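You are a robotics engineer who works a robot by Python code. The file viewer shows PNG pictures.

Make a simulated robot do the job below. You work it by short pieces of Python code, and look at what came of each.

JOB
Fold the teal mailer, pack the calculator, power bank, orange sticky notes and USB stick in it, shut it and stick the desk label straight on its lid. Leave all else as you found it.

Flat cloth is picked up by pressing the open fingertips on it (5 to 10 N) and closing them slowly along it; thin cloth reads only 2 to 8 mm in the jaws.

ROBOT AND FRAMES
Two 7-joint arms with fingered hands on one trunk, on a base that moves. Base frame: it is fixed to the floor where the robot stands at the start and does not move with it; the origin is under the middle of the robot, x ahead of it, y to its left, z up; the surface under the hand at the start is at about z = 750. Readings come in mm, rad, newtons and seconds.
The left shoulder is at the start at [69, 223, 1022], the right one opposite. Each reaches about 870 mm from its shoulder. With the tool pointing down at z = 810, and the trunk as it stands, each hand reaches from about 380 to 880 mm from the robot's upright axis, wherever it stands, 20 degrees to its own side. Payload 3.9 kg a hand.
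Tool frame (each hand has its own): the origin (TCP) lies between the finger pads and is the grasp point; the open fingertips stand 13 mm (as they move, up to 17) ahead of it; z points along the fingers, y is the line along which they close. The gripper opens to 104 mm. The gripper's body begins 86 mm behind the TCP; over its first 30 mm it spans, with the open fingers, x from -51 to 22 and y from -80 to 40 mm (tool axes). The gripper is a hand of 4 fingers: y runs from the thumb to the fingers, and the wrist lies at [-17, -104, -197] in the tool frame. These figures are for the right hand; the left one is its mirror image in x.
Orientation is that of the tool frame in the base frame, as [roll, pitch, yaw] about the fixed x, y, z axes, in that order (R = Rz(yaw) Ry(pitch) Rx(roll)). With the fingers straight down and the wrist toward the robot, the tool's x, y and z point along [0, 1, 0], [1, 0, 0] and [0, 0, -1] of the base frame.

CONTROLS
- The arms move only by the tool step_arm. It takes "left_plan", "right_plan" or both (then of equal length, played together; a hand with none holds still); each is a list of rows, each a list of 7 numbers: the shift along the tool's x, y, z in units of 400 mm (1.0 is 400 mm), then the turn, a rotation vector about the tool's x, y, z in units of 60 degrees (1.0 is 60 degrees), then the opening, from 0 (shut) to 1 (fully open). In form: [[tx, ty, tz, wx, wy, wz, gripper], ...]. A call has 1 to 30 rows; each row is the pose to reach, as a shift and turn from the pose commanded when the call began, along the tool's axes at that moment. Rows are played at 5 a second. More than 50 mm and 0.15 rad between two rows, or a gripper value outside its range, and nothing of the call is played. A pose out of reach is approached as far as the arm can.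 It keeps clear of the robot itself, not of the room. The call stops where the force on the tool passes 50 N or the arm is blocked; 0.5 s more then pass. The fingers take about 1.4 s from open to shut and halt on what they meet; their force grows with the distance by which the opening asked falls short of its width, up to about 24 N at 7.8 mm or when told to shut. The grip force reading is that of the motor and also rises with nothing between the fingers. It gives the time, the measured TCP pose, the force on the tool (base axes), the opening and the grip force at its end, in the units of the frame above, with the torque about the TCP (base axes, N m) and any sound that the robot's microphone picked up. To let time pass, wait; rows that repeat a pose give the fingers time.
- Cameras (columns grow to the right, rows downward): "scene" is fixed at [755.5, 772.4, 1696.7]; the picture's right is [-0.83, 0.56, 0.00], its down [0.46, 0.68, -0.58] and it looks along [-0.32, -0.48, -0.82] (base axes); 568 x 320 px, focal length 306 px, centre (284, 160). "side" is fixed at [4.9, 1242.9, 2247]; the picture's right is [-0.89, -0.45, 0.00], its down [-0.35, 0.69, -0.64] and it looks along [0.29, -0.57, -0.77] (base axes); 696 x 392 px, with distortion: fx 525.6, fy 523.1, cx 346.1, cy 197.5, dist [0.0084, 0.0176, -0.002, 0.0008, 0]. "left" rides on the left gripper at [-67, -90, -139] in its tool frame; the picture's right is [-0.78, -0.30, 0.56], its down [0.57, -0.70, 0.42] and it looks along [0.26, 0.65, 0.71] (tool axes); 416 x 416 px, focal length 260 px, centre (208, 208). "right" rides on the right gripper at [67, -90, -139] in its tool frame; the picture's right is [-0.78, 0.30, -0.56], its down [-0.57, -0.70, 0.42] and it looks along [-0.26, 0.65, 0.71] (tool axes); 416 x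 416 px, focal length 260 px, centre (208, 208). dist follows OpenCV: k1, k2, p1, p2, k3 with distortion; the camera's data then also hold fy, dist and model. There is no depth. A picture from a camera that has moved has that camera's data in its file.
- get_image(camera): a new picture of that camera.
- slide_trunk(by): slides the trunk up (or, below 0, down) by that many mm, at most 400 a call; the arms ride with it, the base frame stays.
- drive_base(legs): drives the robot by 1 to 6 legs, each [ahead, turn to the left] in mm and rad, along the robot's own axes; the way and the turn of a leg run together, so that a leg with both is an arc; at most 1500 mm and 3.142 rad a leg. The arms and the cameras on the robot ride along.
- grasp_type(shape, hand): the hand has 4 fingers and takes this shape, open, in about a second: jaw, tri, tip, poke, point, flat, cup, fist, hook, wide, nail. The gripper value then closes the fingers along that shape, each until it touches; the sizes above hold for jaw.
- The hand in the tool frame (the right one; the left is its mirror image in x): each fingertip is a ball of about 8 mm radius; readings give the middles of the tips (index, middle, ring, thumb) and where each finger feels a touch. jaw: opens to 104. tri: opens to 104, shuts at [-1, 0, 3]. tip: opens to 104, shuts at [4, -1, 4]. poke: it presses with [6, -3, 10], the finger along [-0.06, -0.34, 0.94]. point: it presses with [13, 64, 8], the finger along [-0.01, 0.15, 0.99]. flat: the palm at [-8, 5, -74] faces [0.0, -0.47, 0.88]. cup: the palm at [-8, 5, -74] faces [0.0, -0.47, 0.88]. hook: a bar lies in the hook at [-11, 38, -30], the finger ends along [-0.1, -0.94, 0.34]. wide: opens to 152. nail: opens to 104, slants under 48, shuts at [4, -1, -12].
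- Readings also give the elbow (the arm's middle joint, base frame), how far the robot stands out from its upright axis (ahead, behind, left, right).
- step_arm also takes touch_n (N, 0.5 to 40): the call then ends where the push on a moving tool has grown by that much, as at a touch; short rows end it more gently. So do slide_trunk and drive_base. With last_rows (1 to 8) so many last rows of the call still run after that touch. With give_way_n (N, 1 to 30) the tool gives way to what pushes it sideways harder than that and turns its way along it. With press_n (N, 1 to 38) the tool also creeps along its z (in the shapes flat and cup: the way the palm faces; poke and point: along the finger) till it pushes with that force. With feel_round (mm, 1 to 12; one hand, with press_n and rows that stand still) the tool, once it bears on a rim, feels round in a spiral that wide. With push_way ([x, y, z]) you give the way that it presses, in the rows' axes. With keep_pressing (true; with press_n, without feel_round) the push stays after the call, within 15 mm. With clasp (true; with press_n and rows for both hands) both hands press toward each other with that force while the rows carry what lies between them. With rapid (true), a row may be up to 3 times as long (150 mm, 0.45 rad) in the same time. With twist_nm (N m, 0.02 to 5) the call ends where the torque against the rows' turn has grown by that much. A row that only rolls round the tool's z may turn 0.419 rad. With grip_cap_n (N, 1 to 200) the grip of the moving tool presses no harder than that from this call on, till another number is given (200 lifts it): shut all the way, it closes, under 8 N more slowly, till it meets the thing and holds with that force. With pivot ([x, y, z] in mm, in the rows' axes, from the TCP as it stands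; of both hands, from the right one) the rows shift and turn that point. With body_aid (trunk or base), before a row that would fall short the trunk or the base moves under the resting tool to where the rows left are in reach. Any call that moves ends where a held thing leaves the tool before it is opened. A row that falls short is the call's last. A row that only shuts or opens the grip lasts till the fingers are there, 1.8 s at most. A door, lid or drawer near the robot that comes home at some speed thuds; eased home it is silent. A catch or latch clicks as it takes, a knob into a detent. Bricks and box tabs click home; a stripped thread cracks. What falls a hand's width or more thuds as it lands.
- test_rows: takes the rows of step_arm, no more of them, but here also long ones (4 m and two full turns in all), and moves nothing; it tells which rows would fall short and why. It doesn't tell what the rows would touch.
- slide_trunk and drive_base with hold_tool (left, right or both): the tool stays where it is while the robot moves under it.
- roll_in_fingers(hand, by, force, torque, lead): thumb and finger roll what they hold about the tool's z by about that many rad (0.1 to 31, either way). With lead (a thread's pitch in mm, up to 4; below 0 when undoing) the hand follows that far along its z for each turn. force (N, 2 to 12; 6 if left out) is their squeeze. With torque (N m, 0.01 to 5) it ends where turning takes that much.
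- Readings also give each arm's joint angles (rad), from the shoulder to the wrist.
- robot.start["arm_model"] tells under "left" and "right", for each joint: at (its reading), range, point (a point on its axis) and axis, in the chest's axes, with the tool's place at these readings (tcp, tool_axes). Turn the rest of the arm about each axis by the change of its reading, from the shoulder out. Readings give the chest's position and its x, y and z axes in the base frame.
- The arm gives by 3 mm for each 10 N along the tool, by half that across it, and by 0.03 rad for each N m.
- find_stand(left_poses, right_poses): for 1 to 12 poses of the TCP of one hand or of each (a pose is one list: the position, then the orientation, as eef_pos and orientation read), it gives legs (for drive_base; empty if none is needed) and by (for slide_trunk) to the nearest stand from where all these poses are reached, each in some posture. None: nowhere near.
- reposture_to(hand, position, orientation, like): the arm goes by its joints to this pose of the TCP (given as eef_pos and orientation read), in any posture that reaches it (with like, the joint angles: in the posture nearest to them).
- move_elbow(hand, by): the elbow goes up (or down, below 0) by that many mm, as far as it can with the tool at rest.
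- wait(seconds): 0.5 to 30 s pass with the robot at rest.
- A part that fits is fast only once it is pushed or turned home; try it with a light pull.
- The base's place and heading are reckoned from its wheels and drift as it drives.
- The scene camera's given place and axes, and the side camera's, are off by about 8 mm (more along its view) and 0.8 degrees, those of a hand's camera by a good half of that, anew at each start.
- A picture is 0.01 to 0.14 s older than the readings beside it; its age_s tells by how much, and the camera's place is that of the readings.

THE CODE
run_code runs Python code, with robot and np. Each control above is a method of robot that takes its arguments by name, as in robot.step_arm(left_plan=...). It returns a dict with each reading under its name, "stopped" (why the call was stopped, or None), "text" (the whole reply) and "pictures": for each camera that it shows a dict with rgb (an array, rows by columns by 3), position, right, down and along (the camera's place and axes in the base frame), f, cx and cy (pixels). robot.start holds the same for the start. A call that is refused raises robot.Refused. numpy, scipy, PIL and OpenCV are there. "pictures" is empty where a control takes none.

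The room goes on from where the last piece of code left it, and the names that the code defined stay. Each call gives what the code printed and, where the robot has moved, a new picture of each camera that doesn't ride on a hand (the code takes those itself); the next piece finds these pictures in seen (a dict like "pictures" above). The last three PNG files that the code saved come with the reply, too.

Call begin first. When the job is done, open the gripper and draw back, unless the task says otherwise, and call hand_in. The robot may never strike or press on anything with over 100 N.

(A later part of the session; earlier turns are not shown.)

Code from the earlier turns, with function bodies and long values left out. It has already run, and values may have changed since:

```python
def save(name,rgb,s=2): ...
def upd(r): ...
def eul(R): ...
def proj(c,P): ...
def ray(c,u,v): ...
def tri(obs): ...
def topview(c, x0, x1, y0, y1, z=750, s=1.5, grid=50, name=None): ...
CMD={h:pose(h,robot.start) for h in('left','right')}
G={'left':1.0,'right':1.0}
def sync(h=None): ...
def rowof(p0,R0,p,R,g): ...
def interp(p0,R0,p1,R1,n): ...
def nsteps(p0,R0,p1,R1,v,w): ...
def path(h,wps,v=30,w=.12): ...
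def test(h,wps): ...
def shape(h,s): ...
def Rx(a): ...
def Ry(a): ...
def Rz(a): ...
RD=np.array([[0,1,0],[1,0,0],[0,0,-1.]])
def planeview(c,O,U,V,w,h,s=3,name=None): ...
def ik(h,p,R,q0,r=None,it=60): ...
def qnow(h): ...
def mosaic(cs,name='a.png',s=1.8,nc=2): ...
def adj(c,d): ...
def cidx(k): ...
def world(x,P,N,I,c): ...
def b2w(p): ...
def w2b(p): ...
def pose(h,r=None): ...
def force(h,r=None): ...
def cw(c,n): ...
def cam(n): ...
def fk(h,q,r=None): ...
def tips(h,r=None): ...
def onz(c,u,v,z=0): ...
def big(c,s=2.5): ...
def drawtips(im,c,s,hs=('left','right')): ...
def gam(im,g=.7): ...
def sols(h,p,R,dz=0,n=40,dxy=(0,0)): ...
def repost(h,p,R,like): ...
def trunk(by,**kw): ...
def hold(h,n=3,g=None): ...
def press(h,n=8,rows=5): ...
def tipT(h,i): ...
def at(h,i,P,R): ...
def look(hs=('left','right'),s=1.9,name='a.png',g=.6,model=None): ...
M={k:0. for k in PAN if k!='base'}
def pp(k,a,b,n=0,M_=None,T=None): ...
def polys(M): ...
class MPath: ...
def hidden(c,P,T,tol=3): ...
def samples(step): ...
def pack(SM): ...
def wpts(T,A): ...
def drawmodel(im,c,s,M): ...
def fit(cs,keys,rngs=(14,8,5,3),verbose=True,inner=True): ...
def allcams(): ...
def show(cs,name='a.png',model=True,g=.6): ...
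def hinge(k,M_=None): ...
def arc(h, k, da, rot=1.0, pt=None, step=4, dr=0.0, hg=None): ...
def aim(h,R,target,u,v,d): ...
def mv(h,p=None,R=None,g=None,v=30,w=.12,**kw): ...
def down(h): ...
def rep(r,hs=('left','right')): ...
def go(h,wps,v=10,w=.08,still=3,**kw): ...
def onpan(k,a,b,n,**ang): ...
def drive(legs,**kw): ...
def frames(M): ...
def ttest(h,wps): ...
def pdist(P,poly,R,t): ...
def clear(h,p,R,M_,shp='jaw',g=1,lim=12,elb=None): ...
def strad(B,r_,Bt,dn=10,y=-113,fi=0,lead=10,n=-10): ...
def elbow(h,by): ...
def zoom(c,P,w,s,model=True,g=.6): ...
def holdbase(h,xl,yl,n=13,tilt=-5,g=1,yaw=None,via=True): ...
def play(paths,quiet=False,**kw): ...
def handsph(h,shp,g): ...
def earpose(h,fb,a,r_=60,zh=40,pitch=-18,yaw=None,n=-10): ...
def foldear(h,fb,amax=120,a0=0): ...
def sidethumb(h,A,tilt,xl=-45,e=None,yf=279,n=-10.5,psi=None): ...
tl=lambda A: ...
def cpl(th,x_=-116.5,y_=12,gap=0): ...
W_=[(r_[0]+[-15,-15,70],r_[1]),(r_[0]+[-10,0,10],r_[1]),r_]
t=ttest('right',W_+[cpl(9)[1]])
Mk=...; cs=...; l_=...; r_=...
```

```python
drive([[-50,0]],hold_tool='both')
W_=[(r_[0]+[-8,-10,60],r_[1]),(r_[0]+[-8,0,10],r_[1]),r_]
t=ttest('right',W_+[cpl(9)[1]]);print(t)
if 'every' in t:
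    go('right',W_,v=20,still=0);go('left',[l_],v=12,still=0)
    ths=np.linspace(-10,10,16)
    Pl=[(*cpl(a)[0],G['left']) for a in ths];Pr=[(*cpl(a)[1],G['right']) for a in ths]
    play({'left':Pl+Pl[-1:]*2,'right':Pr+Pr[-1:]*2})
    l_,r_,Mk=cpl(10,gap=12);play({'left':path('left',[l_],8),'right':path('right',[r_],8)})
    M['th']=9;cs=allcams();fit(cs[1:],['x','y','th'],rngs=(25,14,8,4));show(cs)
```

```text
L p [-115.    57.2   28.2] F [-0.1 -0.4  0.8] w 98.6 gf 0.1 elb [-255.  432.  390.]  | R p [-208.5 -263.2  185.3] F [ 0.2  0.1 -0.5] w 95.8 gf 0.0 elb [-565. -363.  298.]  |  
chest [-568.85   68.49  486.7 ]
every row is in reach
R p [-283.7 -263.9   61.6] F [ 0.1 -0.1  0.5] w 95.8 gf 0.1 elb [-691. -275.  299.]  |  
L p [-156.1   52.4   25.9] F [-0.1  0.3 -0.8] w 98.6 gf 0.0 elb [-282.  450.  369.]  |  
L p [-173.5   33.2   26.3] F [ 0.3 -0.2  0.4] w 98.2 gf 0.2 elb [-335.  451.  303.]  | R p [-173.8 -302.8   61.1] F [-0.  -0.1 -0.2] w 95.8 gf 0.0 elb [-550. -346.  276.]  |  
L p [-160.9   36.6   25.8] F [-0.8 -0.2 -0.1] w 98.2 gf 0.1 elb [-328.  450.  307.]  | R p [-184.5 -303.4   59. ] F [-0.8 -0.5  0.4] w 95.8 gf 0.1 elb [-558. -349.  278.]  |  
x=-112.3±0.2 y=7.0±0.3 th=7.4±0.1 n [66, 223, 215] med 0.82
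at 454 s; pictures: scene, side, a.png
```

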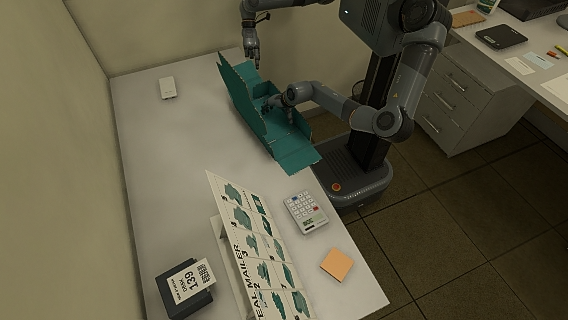

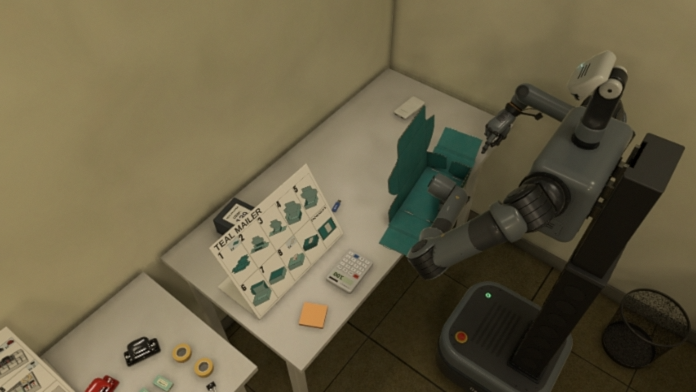

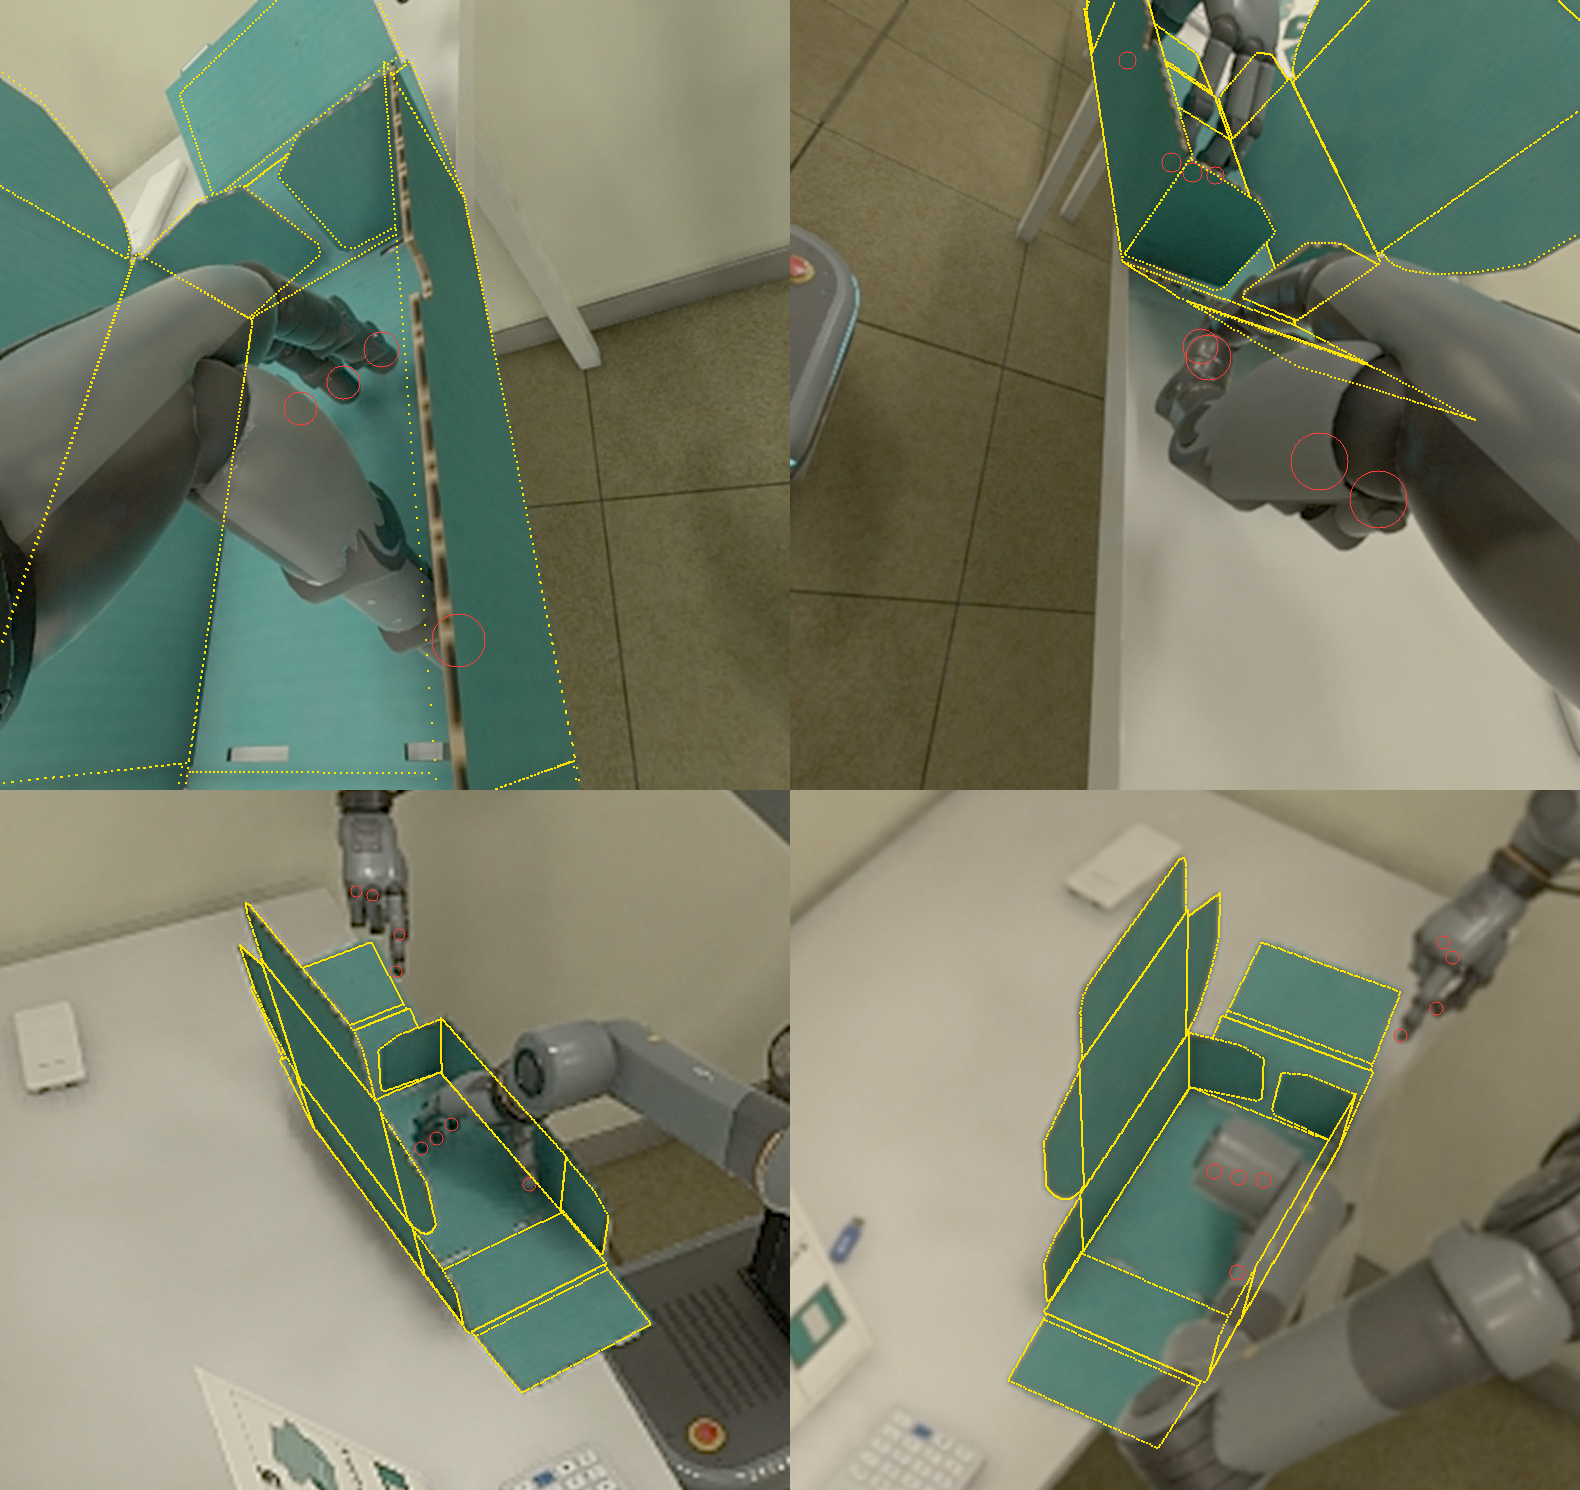

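```python
p,R=CMD['left']
go('left',[(p+[12,0,30],),(p+[12,10,135],),([-160,290,170],Rz(-80)@Ry(-10)@RD)],v=25,w=.12,still=0)
shape('left','point')
p,R=CMD['right']
go('right',[(p+[-5,0,110],)],v=25,still=0,quiet=True);shape('right','jaw')
Rh=Rz(M['th'])@Ry(-5)@Rx(2)@Rz(90)@RD;ph=pp('base',-10,-52,13)
print(clear('right',ph,Rh,M,g=.8,lim=20))
go('right',[(ph+[-10,-60,150],Rh,.8),(ph+[0,0,130],Rh),(ph+[0,0,30],Rh)],v=22,w=.12,still=0)
holdbase('right',-10,-52,g=.8)
cs=allcams();fit(cs,['x','y','th','F','B','lid','oR']);show(cs);print(qnow('left'),qnow('right'))
```

```text
L p [-160.9  290.7  169.1] F [-0.6 -0.2  0. ] w 98.2 gf 0.0 elb [-438.  577.  521.]  |  
base:ttip=-2 base:itip=0 base:mtip=1 eFR:tmcp=8 eFR:tb2=10 eFR:tip2=10 oR:ttip=15 table:ttip=1
R p [-117.4  -46.5   45.5] F [-0.   0.1 -0.2] w 83.2 gf 0.2 elb [-423. -308.  253.]  |  
R p [-117.6  -44.9   15.3] F [-1.2  1.3 11.3] w 84.7 gf 0.1 elb [-422. -302.  244.] T{'t': [4, -58, 12]} |  
x=-113.3±0.2 y=8.0±0.3 th=7.4±0.0 F=86.6±0.3 B=83.3±0.3 lid=0.1±0.4 oR=37.7±0.3 n [169, 58, 171, 134] med 0.59
[ 0.65  1.68 -1.01  2.21  2.29 -0.65 -1.2 ] [ 0.15  0.6  -0.52  1.83  1.16 -1.25 -1.17]
at 470 s; pictures: scene, side, a.png
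```

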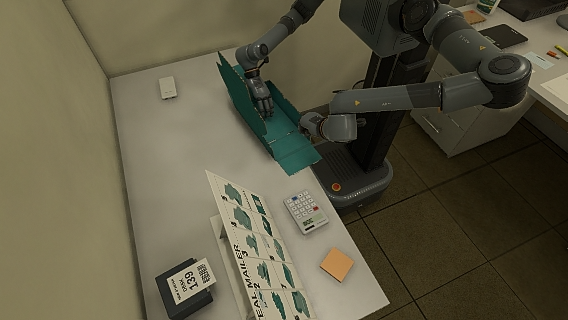

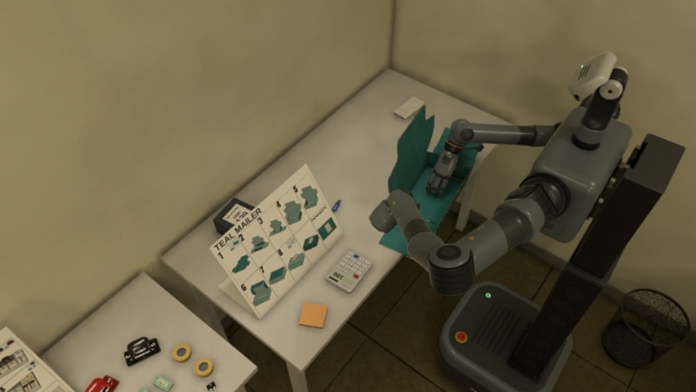

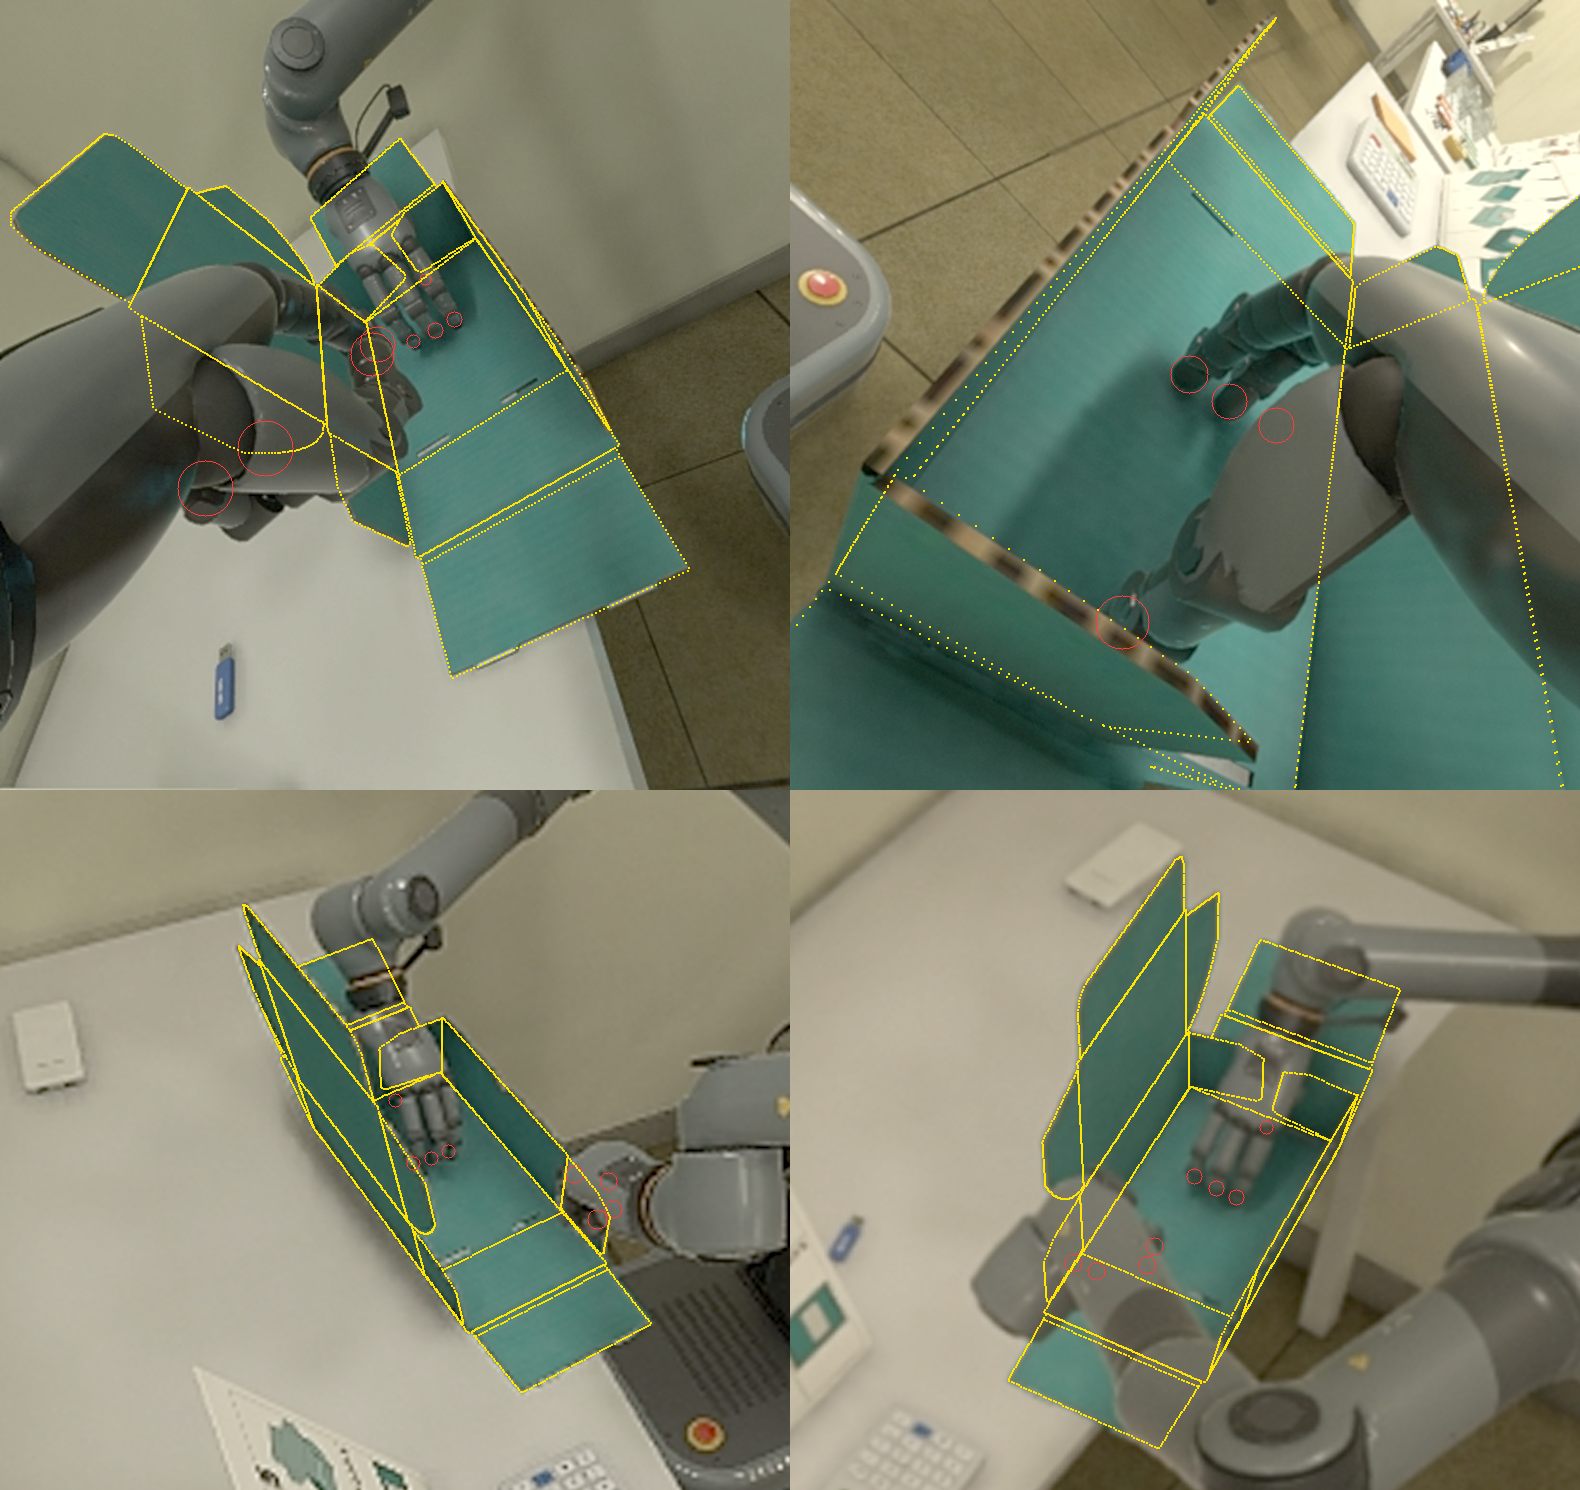

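```python
def holdbase(h,xl,yl,n=13,tilt=-5,g=1,yaw=None,roll=3):
    sg=1 if h=='left' else -1
    R=Rz(M['th'])@Ry(tilt)@Rx(roll*sg)@Rz(-90*sg if yaw is None else yaw)@RD;p=pp('base',xl,yl,13)
    go(h,[(p+[0,0,16],R,g)],v=15,still=0,quiet=True)
    mv(h,p+[0,0,-10],v=3,touch_n=3,quiet=True)
    return play({h:hold(h,8)},press_n=n,keep_pressing=True,push_way=down(h))
mv('right',CMD['right'][0]+[0,0,22],quiet=True);sync('right')
holdbase('right',-10,-48,g=.8,roll=3)
elbow('left',-190)
M['F']=87
for fb in'BF':print(ttest('left',[earpose('left',fb,a)[:2] for a in(-10,30,60,90,122)]),clear('left',*earpose('left',fb,0),'point'))
```

```text
!! right off by [-1.5 -0.3 -6.1]
R p [-115.4  -40.1   17. ] F [-0.7 -2.4 11.2] w 84.2 gf 0.0 elb [-412. -301.  244.] T{'i': [16, 54, 11]} |  
L p [-162.1  288.9  171.1] F [ 0.9  0.5 -0.5] w 96.0 gf 0.1 elb [-503.  536.  326.]  |  
[-0.11  1.   -0.06  2.21  1.65 -1.24 -0.91]
every row is in reach eBL:itip=-0 eBL:idip=0 eBL:ipip=7
every row is in reach eFL:itip=-0 eFL:idip=4
at 477 s; pictures: scene, side
```

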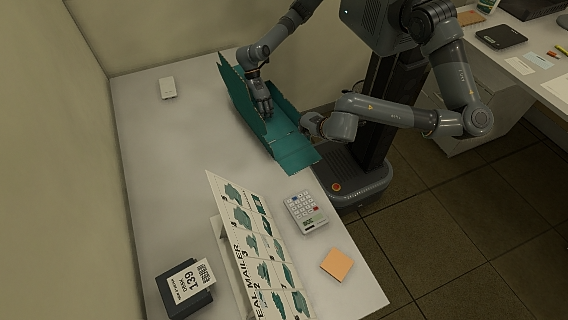

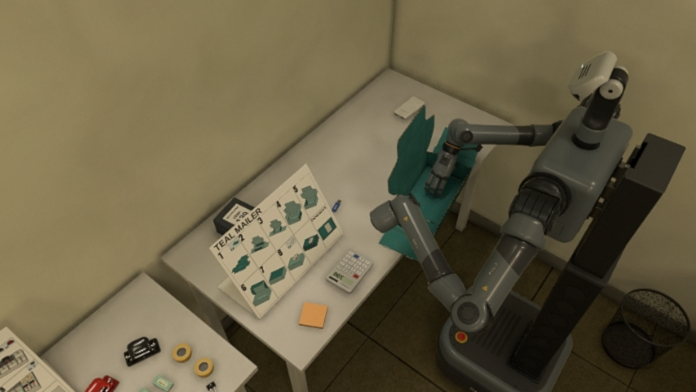

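```python
foldear('left','B',127)
foldear('left','F',127)
M.update(eBL=87,eFL=87);cs=allcams();fit(cs,['x','y','th','F','B','lid','eBL','eFL']);show(cs);print(qnow('left'))
```

```text
L p [-101.2  170.2   25.1] F [-0.5  0.8  0.1] w 0.2 gf 0.1 elb [-462.  439.  240.] T{'i': [-8, 70, 6]} |  
L p [-149.   162.7   20.9] F [0.5 0.6 0.2] w 96.4 gf 0.0 elb [-489.  420.  224.] T{'i': [-18, 66, 6]} |  
x=-112.7±0.2 y=8.4±0.3 th=7.4±0.0 F=85.1±0.2 B=82.5±0.3 lid=-0.4±0.4 eBL=85.8±0.9 eFL=84.2±0.6 n [150, 78, 183, 169] med 0.53
[-0.27  0.65 -0.03  2.12  1.45 -1.23 -1.08]
at 503 s; pictures: scene, side, a.png
```

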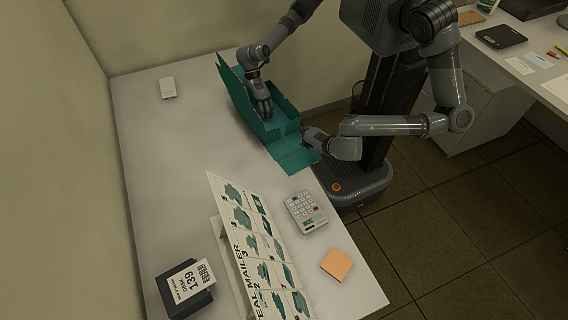

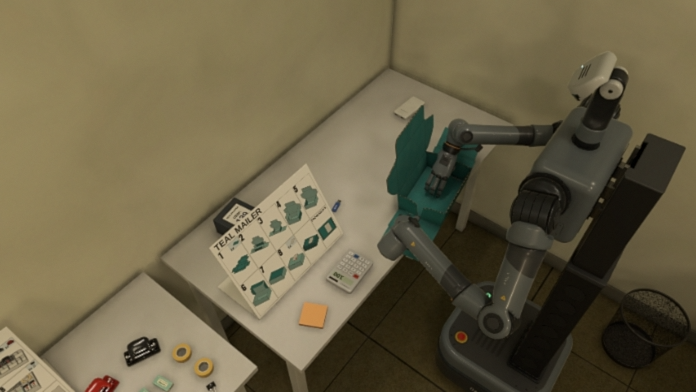

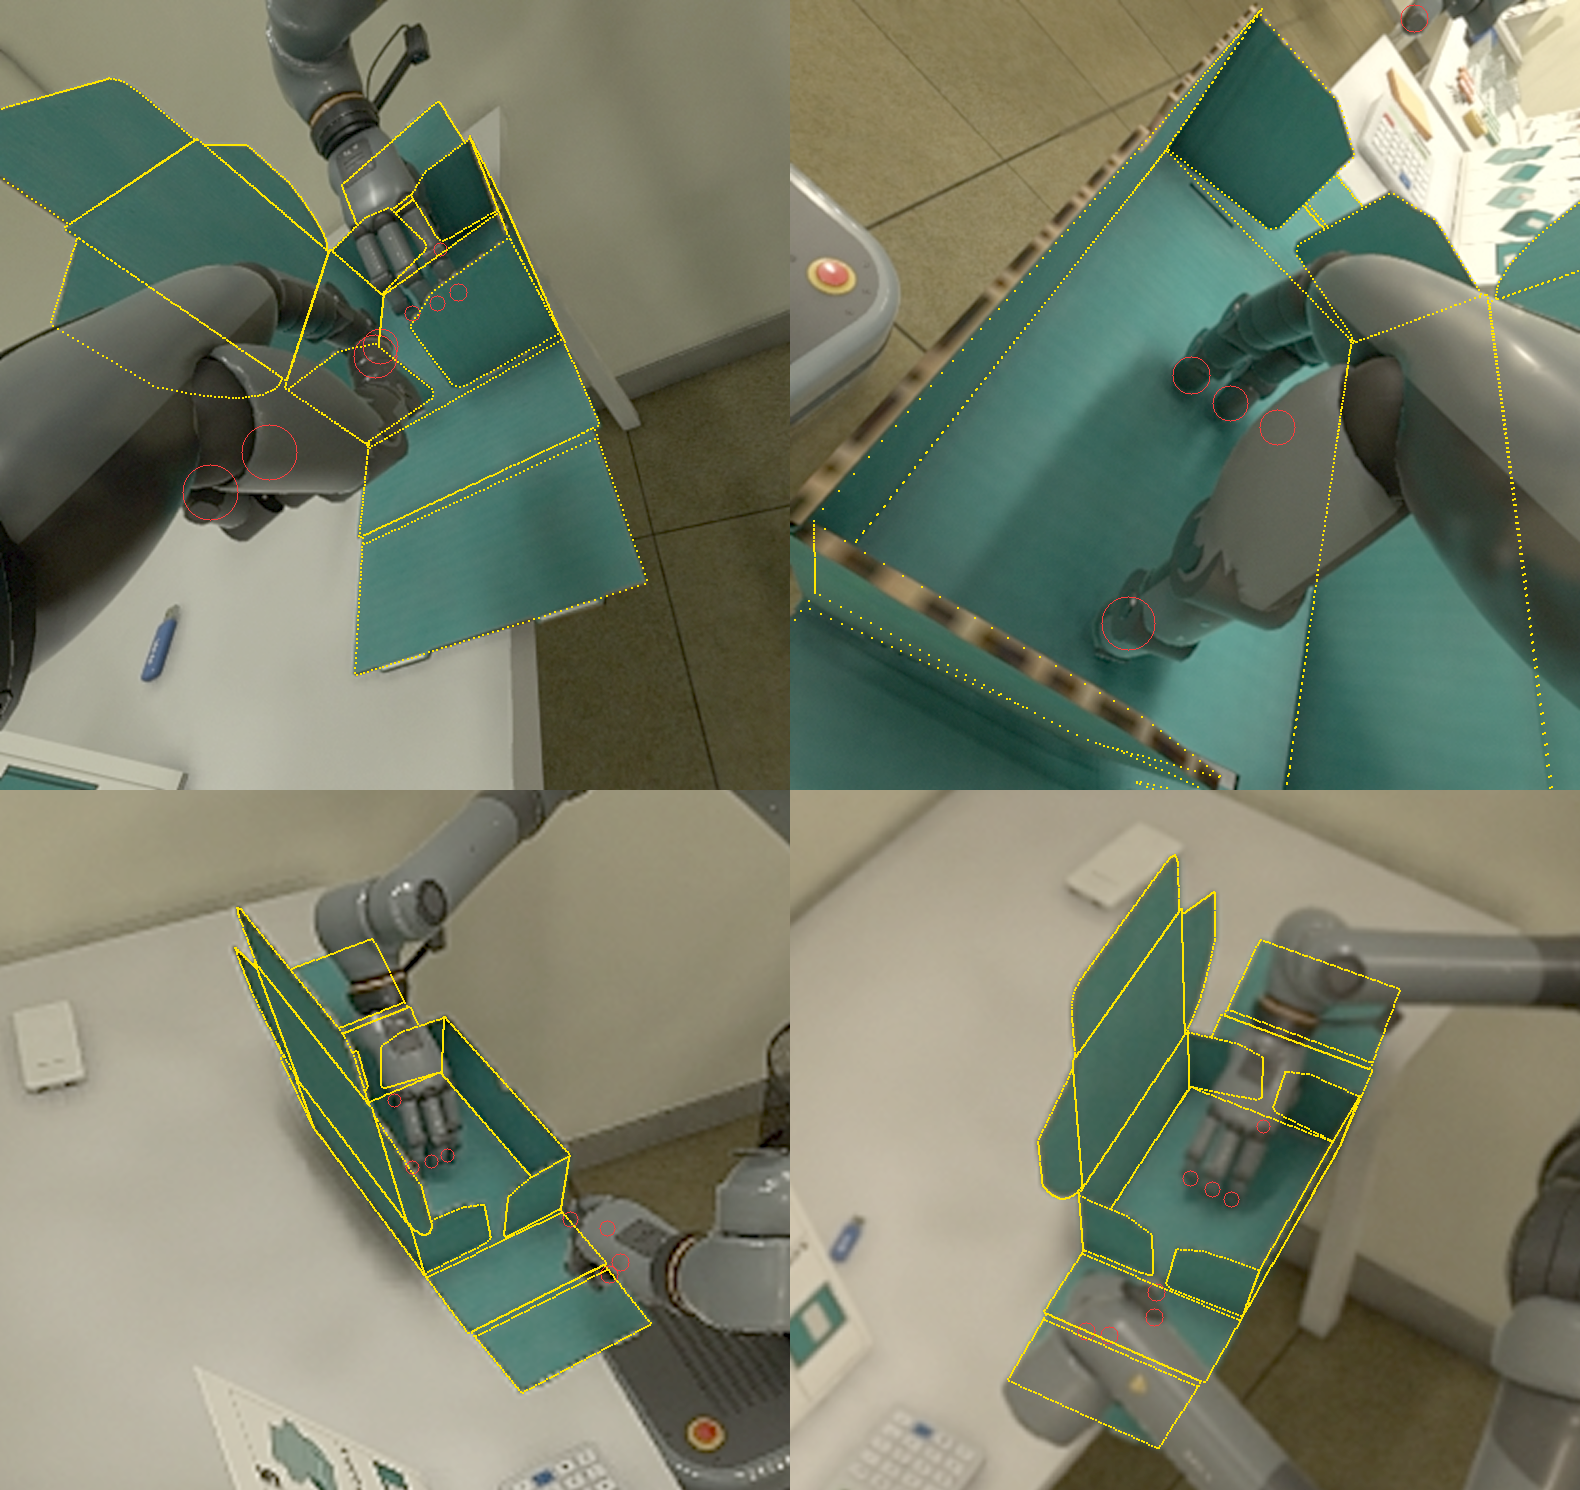

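```python
p,R=sidethumb('left',0,-30,xl=-50,yf=314,n=-14)
go('left',[(p+[0,0,110],R)],v=25,w=.12,still=0)
shape('left','nail');play({'left':hold('left',6,.42)},quiet=True)
W_=[(p,R),sidethumb('left',0,-30,xl=-50,yf=283,n=-14)]
t=ttest('left',W_+[sidethumb('left',A,tl(A)) for A in(10,30,60,90)]);print(t)
if 'every' in t:
    go('left',W_,v=12);print(tips('left')[3])
    for As in((0,4,8,14,20),(26,32,38,44,50,56,62),(68,74,80,86)):
        r=go('left',[sidethumb('left',A,tl(A),xl=np.interp(A,[10,60],[-50,-22]),yf=283,e=np.interp(A,[0,28],[0,10])) for A in As],v=10)
        if r['short'] or np.linalg.norm(force('left'))>5:break
    M.update(oL=As[-1],sL=10,iL=10);cs=allcams();fit(cs,['oL','iL']);show(cs)
```

```text
L p [-196.4  283.7   99.3] F [-0.7  0.1  0.3] w 96.4 gf 0.1 elb [-553.  463.  257.]  |  
every row is in reach
L p [-193.6  251.8   -9.7] F [ 0.  -0.3  0. ] w 42.4 gf 0.1 elb [-533.  428.  230.]  |  
[-199.29  284.05  -13.79]
L p [-187.3  240.4   61.3] F [-0.6  0.2 -0.6] w 43.4 gf 0.0 elb [-539.  448.  243.] T{'t': [0, -24, -17]} |  
L p [-152.9  159.9  133.6] F [-0.6  0.7 -0.4] w 43.5 gf 0.1 elb [-460.  445.  244.] T{'t': [-1, -23, -14]} |  
L p [-146.6   97.8  142.9] F [0.  0.7 0.2] w 43.6 gf 0.0 elb [-408.  417.  239.] T{'t': [2, -24, -9]} |  
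oL=86.8±0.3 iL=6.3±0.9 n [100, 71, 131, 164] med 0.52
at 521 s; pictures: scene, side, a.png
```

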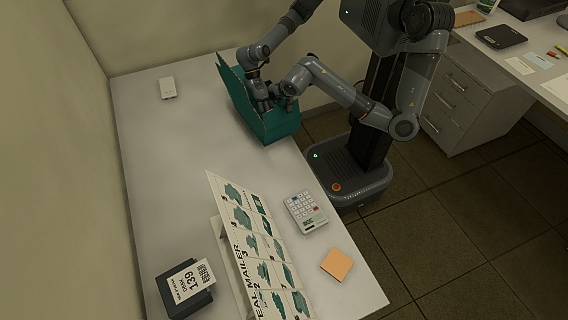

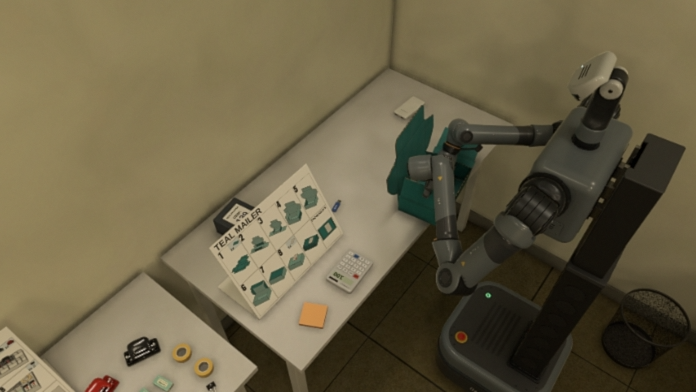

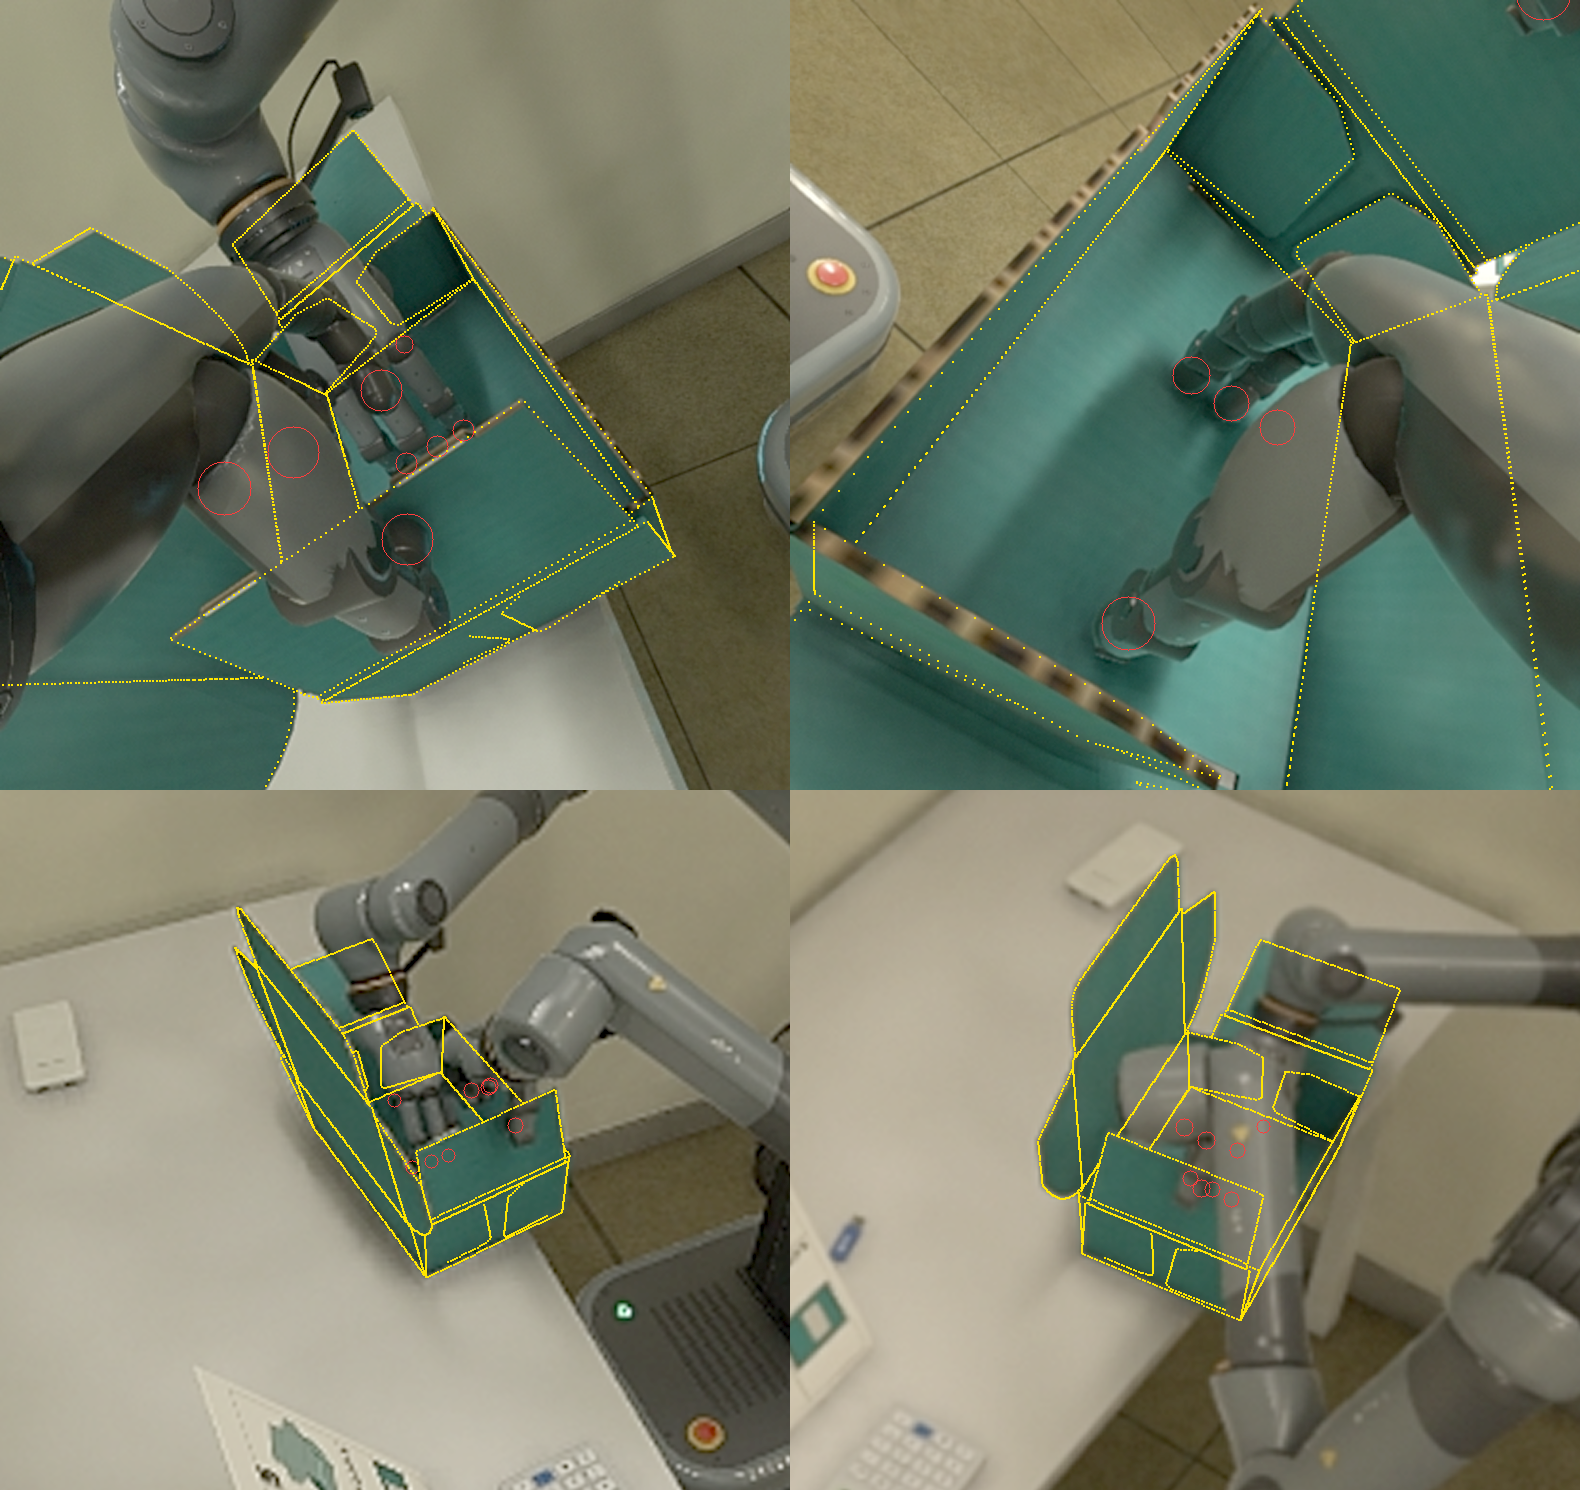

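```python
for psis,A in(((26,32,38,44),91),((50,56,62,68),93)):
    r=go('left',[sidethumb('left',A,-8,xl=-20,yf=282,e=ps/2) for ps in psis],v=8)
    M.update(oL=A,sL=psis[-1]/2,iL=psis[-1]/2);cs=allcams();fit(cs,['oL','iL'],rngs=(20,12,6,3))
    if r['short'] or np.linalg.norm(force('left'))>7:break
show(cs)
```

```text
L p [-138.9   56.5  133.7] F [-0.3  1.5  1.2] w 43.6 gf 0.0 elb [-410.  395.  230.] T{'t': [5, -24, -6]} |  
oL=81.5±0.5 iL=34.3±0.9 n [58, 57, 136, 162] med 0.56
L p [-134.8   30.7  108.5] F [0.5 0.9 1.5] w 43.6 gf 0.0 elb [-406.  377.  225.] T{'t': [-6, -26, -5]} |  
oL=88.7±0.9 iL=40.2±1.6 n [50, 61, 145, 168] med 0.79
at 525 s; pictures: scene, side, a.png
```

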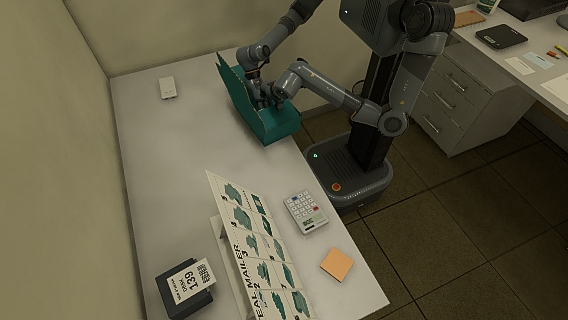

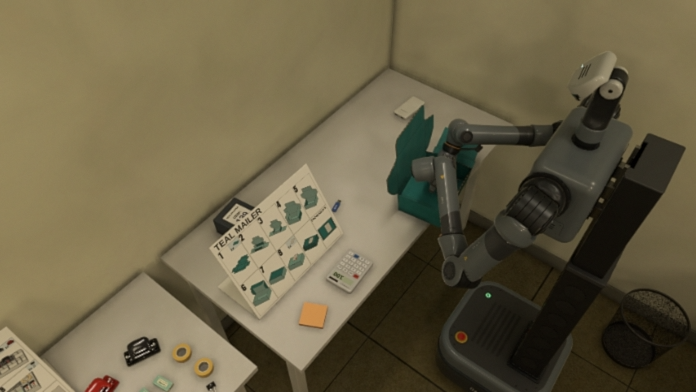

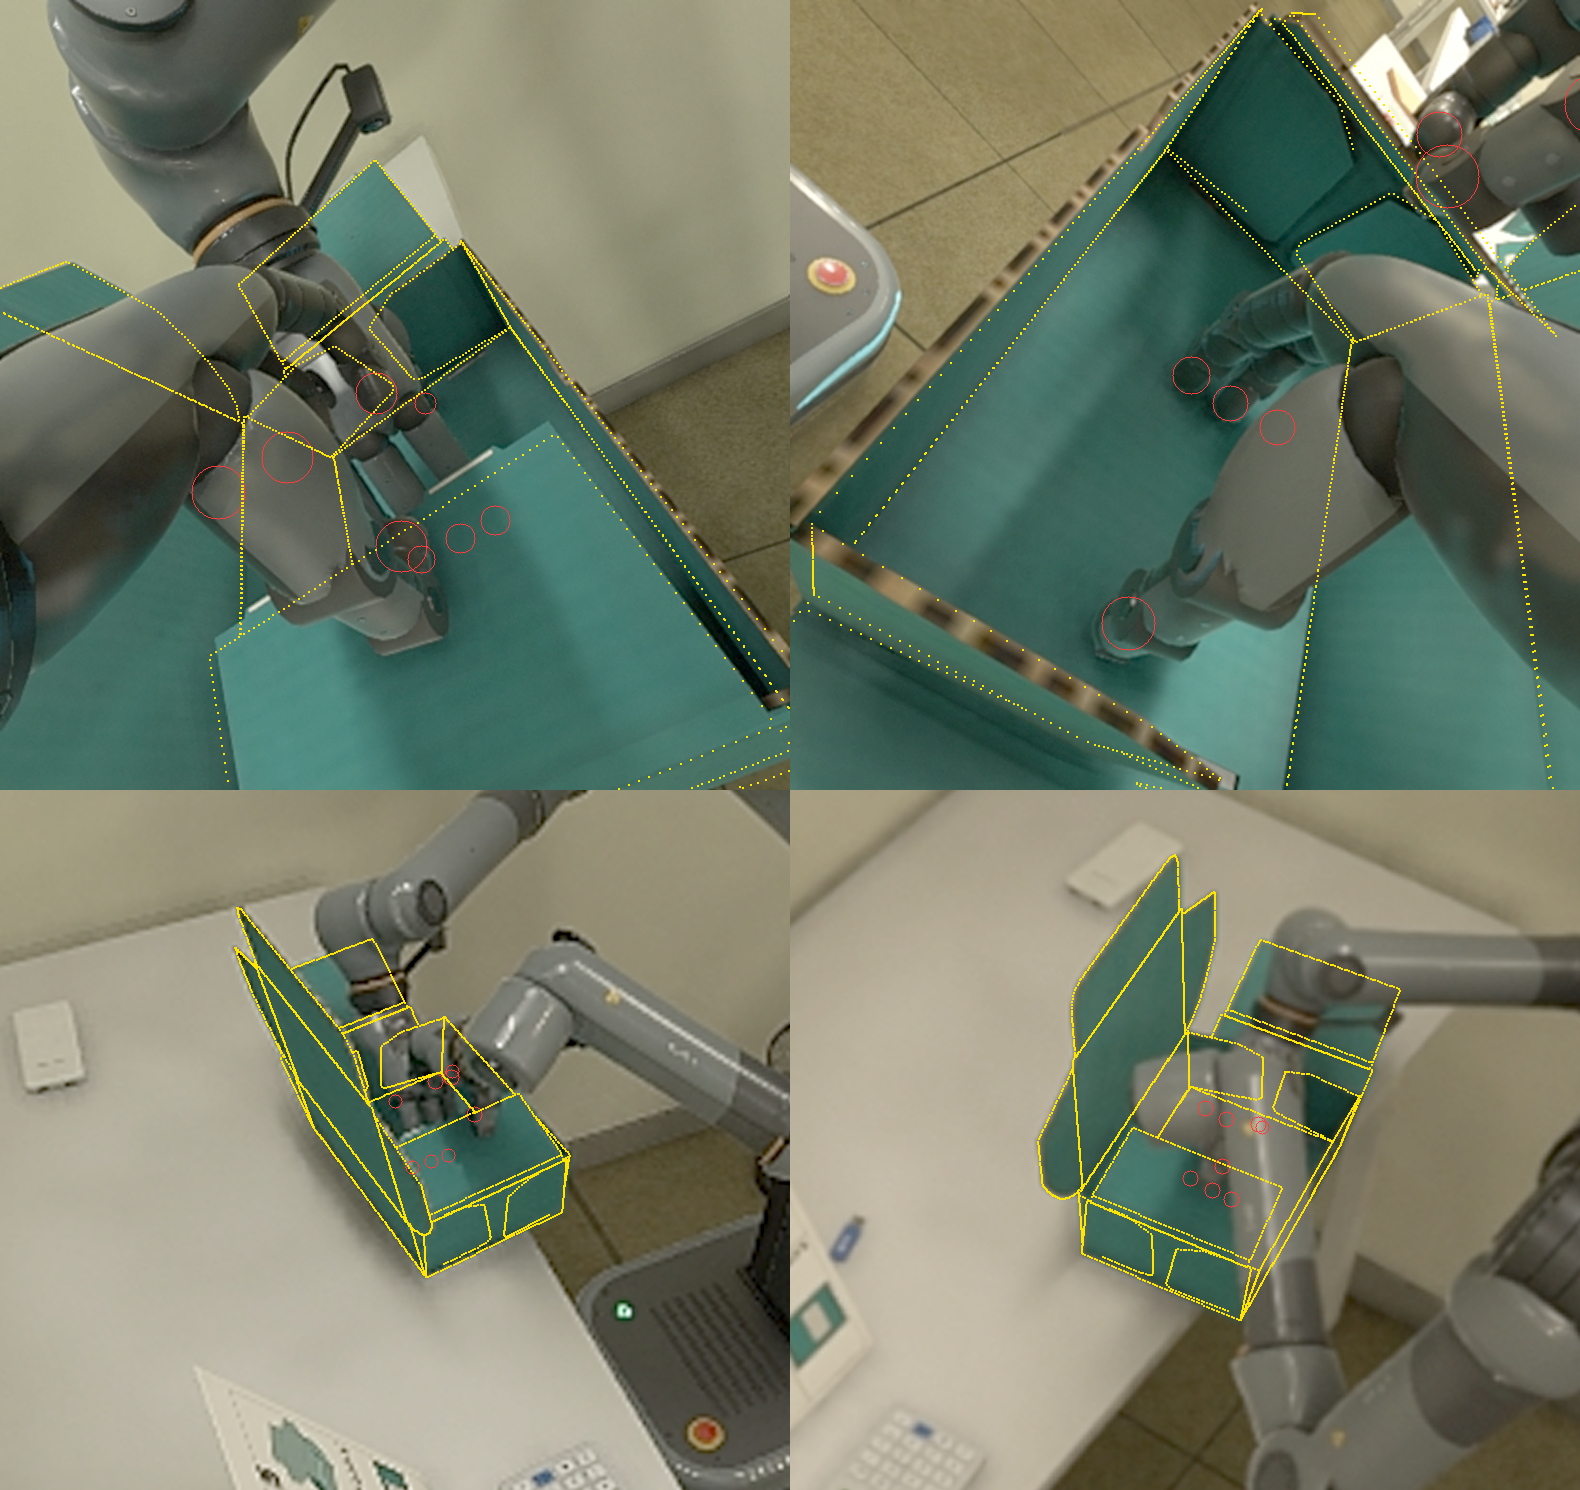

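```python
go('left',[sidethumb('left',A,-8,xl=-20,yf=282,e=ps/2) for A,ps in((91,50),(88,36),(78,26),(66,20),(55,14),(48,10))],v=10)
go('left',[(CMD['left'][0]+[0,20,70],)],v=25,still=0,quiet=True)
shape('left','jaw')
M.update(oL=60,sL=9,iL=9);cs=allcams();fit(cs,['oL','iL'],rngs=(20,12,6,3));show(cs)
def rollpose(h,A,psi,rho,tilt=None,g=None,th_uz=None,xl=-12,n=-10):
    sg=1 if h=='left' else -1;s='L' if sg>0 else 'R'
    Mk={**M,'o'+s:A,'s'+s:psi/2,'i'+s:psi/2};M0={**Mk,'x':0,'y':0,'th':0}
    f=pp('i'+s,0,sg*(214+rho),n,M_=M0);f=np.array([sg*f[1],f[2]])
    if th_uz is not None:
        d=f-np.array(th_uz);L=np.linalg.norm(d);g=(L/2-8)/52;tilt=-np.degrees(np.arctan2(d[1],-d[0]))
    R=Rz(M['th']-sg*90)@Ry(tilt)@RD
    P=np.array([M['x'],M['y'],0])+Rz(M['th'])@np.array([xl,sg*f[0],f[1]])
    return P-R@np.array([0,8+52*g,3.5]),R,float(np.clip(g,0,1)),Mk
def rollplan(h,st):
    return [rollpose(h,A,ps,64,-24,.9) for A,ps in st]+[rollpose(h,90,45,64,-24,.9),rollpose(h,90,60,64,-25,.88),rollpose(h,90,75,63,-27,.84),
    rollpose(h,90,90,62,th_uz=(140,52)),rollpose(h,90,102,61,th_uz=(137,49)),rollpose(h,90,114,60,th_uz=(137,46)),rollpose(h,90,126,58,th_uz=(137,43)),rollpose(h,90,138,56,th_uz=(137,40)),
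    rollpose(h,90,150,54,th_uz=(137,37)),rollpose(h,90,162,53,th_uz=(137,34)),rollpose(h,90,174,52,th_uz=(137,32))]
RP_=rollplan('left',((M['oL']-7,M['sL']+M['iL']-3),(66,22),(78,27),(87,33)))
for p,R,g,Mk in RP_:print(round(Mk['oL']),round(2*Mk['iL']),p.round(0),round(g,2),clear('left',p,R,Mk,g=g,lim=5))
print(ttest('left',[q[:2] for q in RP_]))
```

```text
L p [-157.6  204.1  108.4] F [ 0.1 -0.1  0.4] w 42.7 gf 0.1 elb [-484.  463.  250.]  |  
oL=54.9±0.7 iL=16.2±1.7 n [86, 81, 142, 112] med 0.62
48 22 [-159.  271.  105.] 0.9 iL:idip=-2 iL:mdip=-2 iL:rdip=-2
66 22 [-154.  229.  127.] 0.9 iL:mtip=-0 iL:itip=-0 iL:rtip=1
78 27 [-149.  193.  133.] 0.9 iL:mtip=-1 iL:itip=0 iL:rtip=2
87 33 [-145.  162.  131.] 0.9 iL:mtip=-1 iL:itip=0 iL:rtip=3
90 45 [-142.  142.  122.] 0.9 iL:mtip=-1 iL:itip=0 iL:rtip=3
90 60 [-140.  128.  110.] 0.88 iL:mtip=-1 iL:itip=0 iL:rtip=3
90 75 [-139.  117.   94.] 0.84 iL:mtip=-1 iL:itip=0 iL:rtip=3
90 90 [-138.  107.   78.] 0.74 eFL:ttip=-1 oL:ttip=4 iL:mtip=-1 iL:itip=0 iL:rtip=3
90 102 [-137.  105.   70.] 0.67 eFL:ttip=-4 oL:ttip=1 iL:mtip=-1 iL:itip=0 iL:rtip=3
90 114 [-138.  106.   62.] 0.61 eFL:ttip=-4 oL:ttip=1 iL:mtip=-1 iL:itip=0 iL:rtip=2
90 126 [-138.  109.   55.] 0.54 eFL:ttip=-4 oL:ttip=1 iL:mtip=-1 iL:itip=0 iL:rtip=2
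90 138 [-138.  112.   48.] 0.45 eFL:ttip=-4 oL:ttip=0 iL:mtip=-1 iL:itip=-0 iL:rtip=2
90 150 [-139.  117.   43.] 0.36 eFL:ttip=-4 oL:ttip=0 iL:mtip=-1 iL:itip=-0 iL:rtip=1
90 162 [-140.  121.   39.] 0.27 eFL:ttip=-4 oL:ttip=0 iL:mtip=-0 iL:itip=-0 iL:rtip=1
90 174 [-140.  126.   36.] 0.17 eFL:ttip=-4 oL:ttip=0 iL:mtip=-0 iL:itip=-0 iL:rtip=0
every row is in reach
at 532 s; pictures: scene, side, a.png
```

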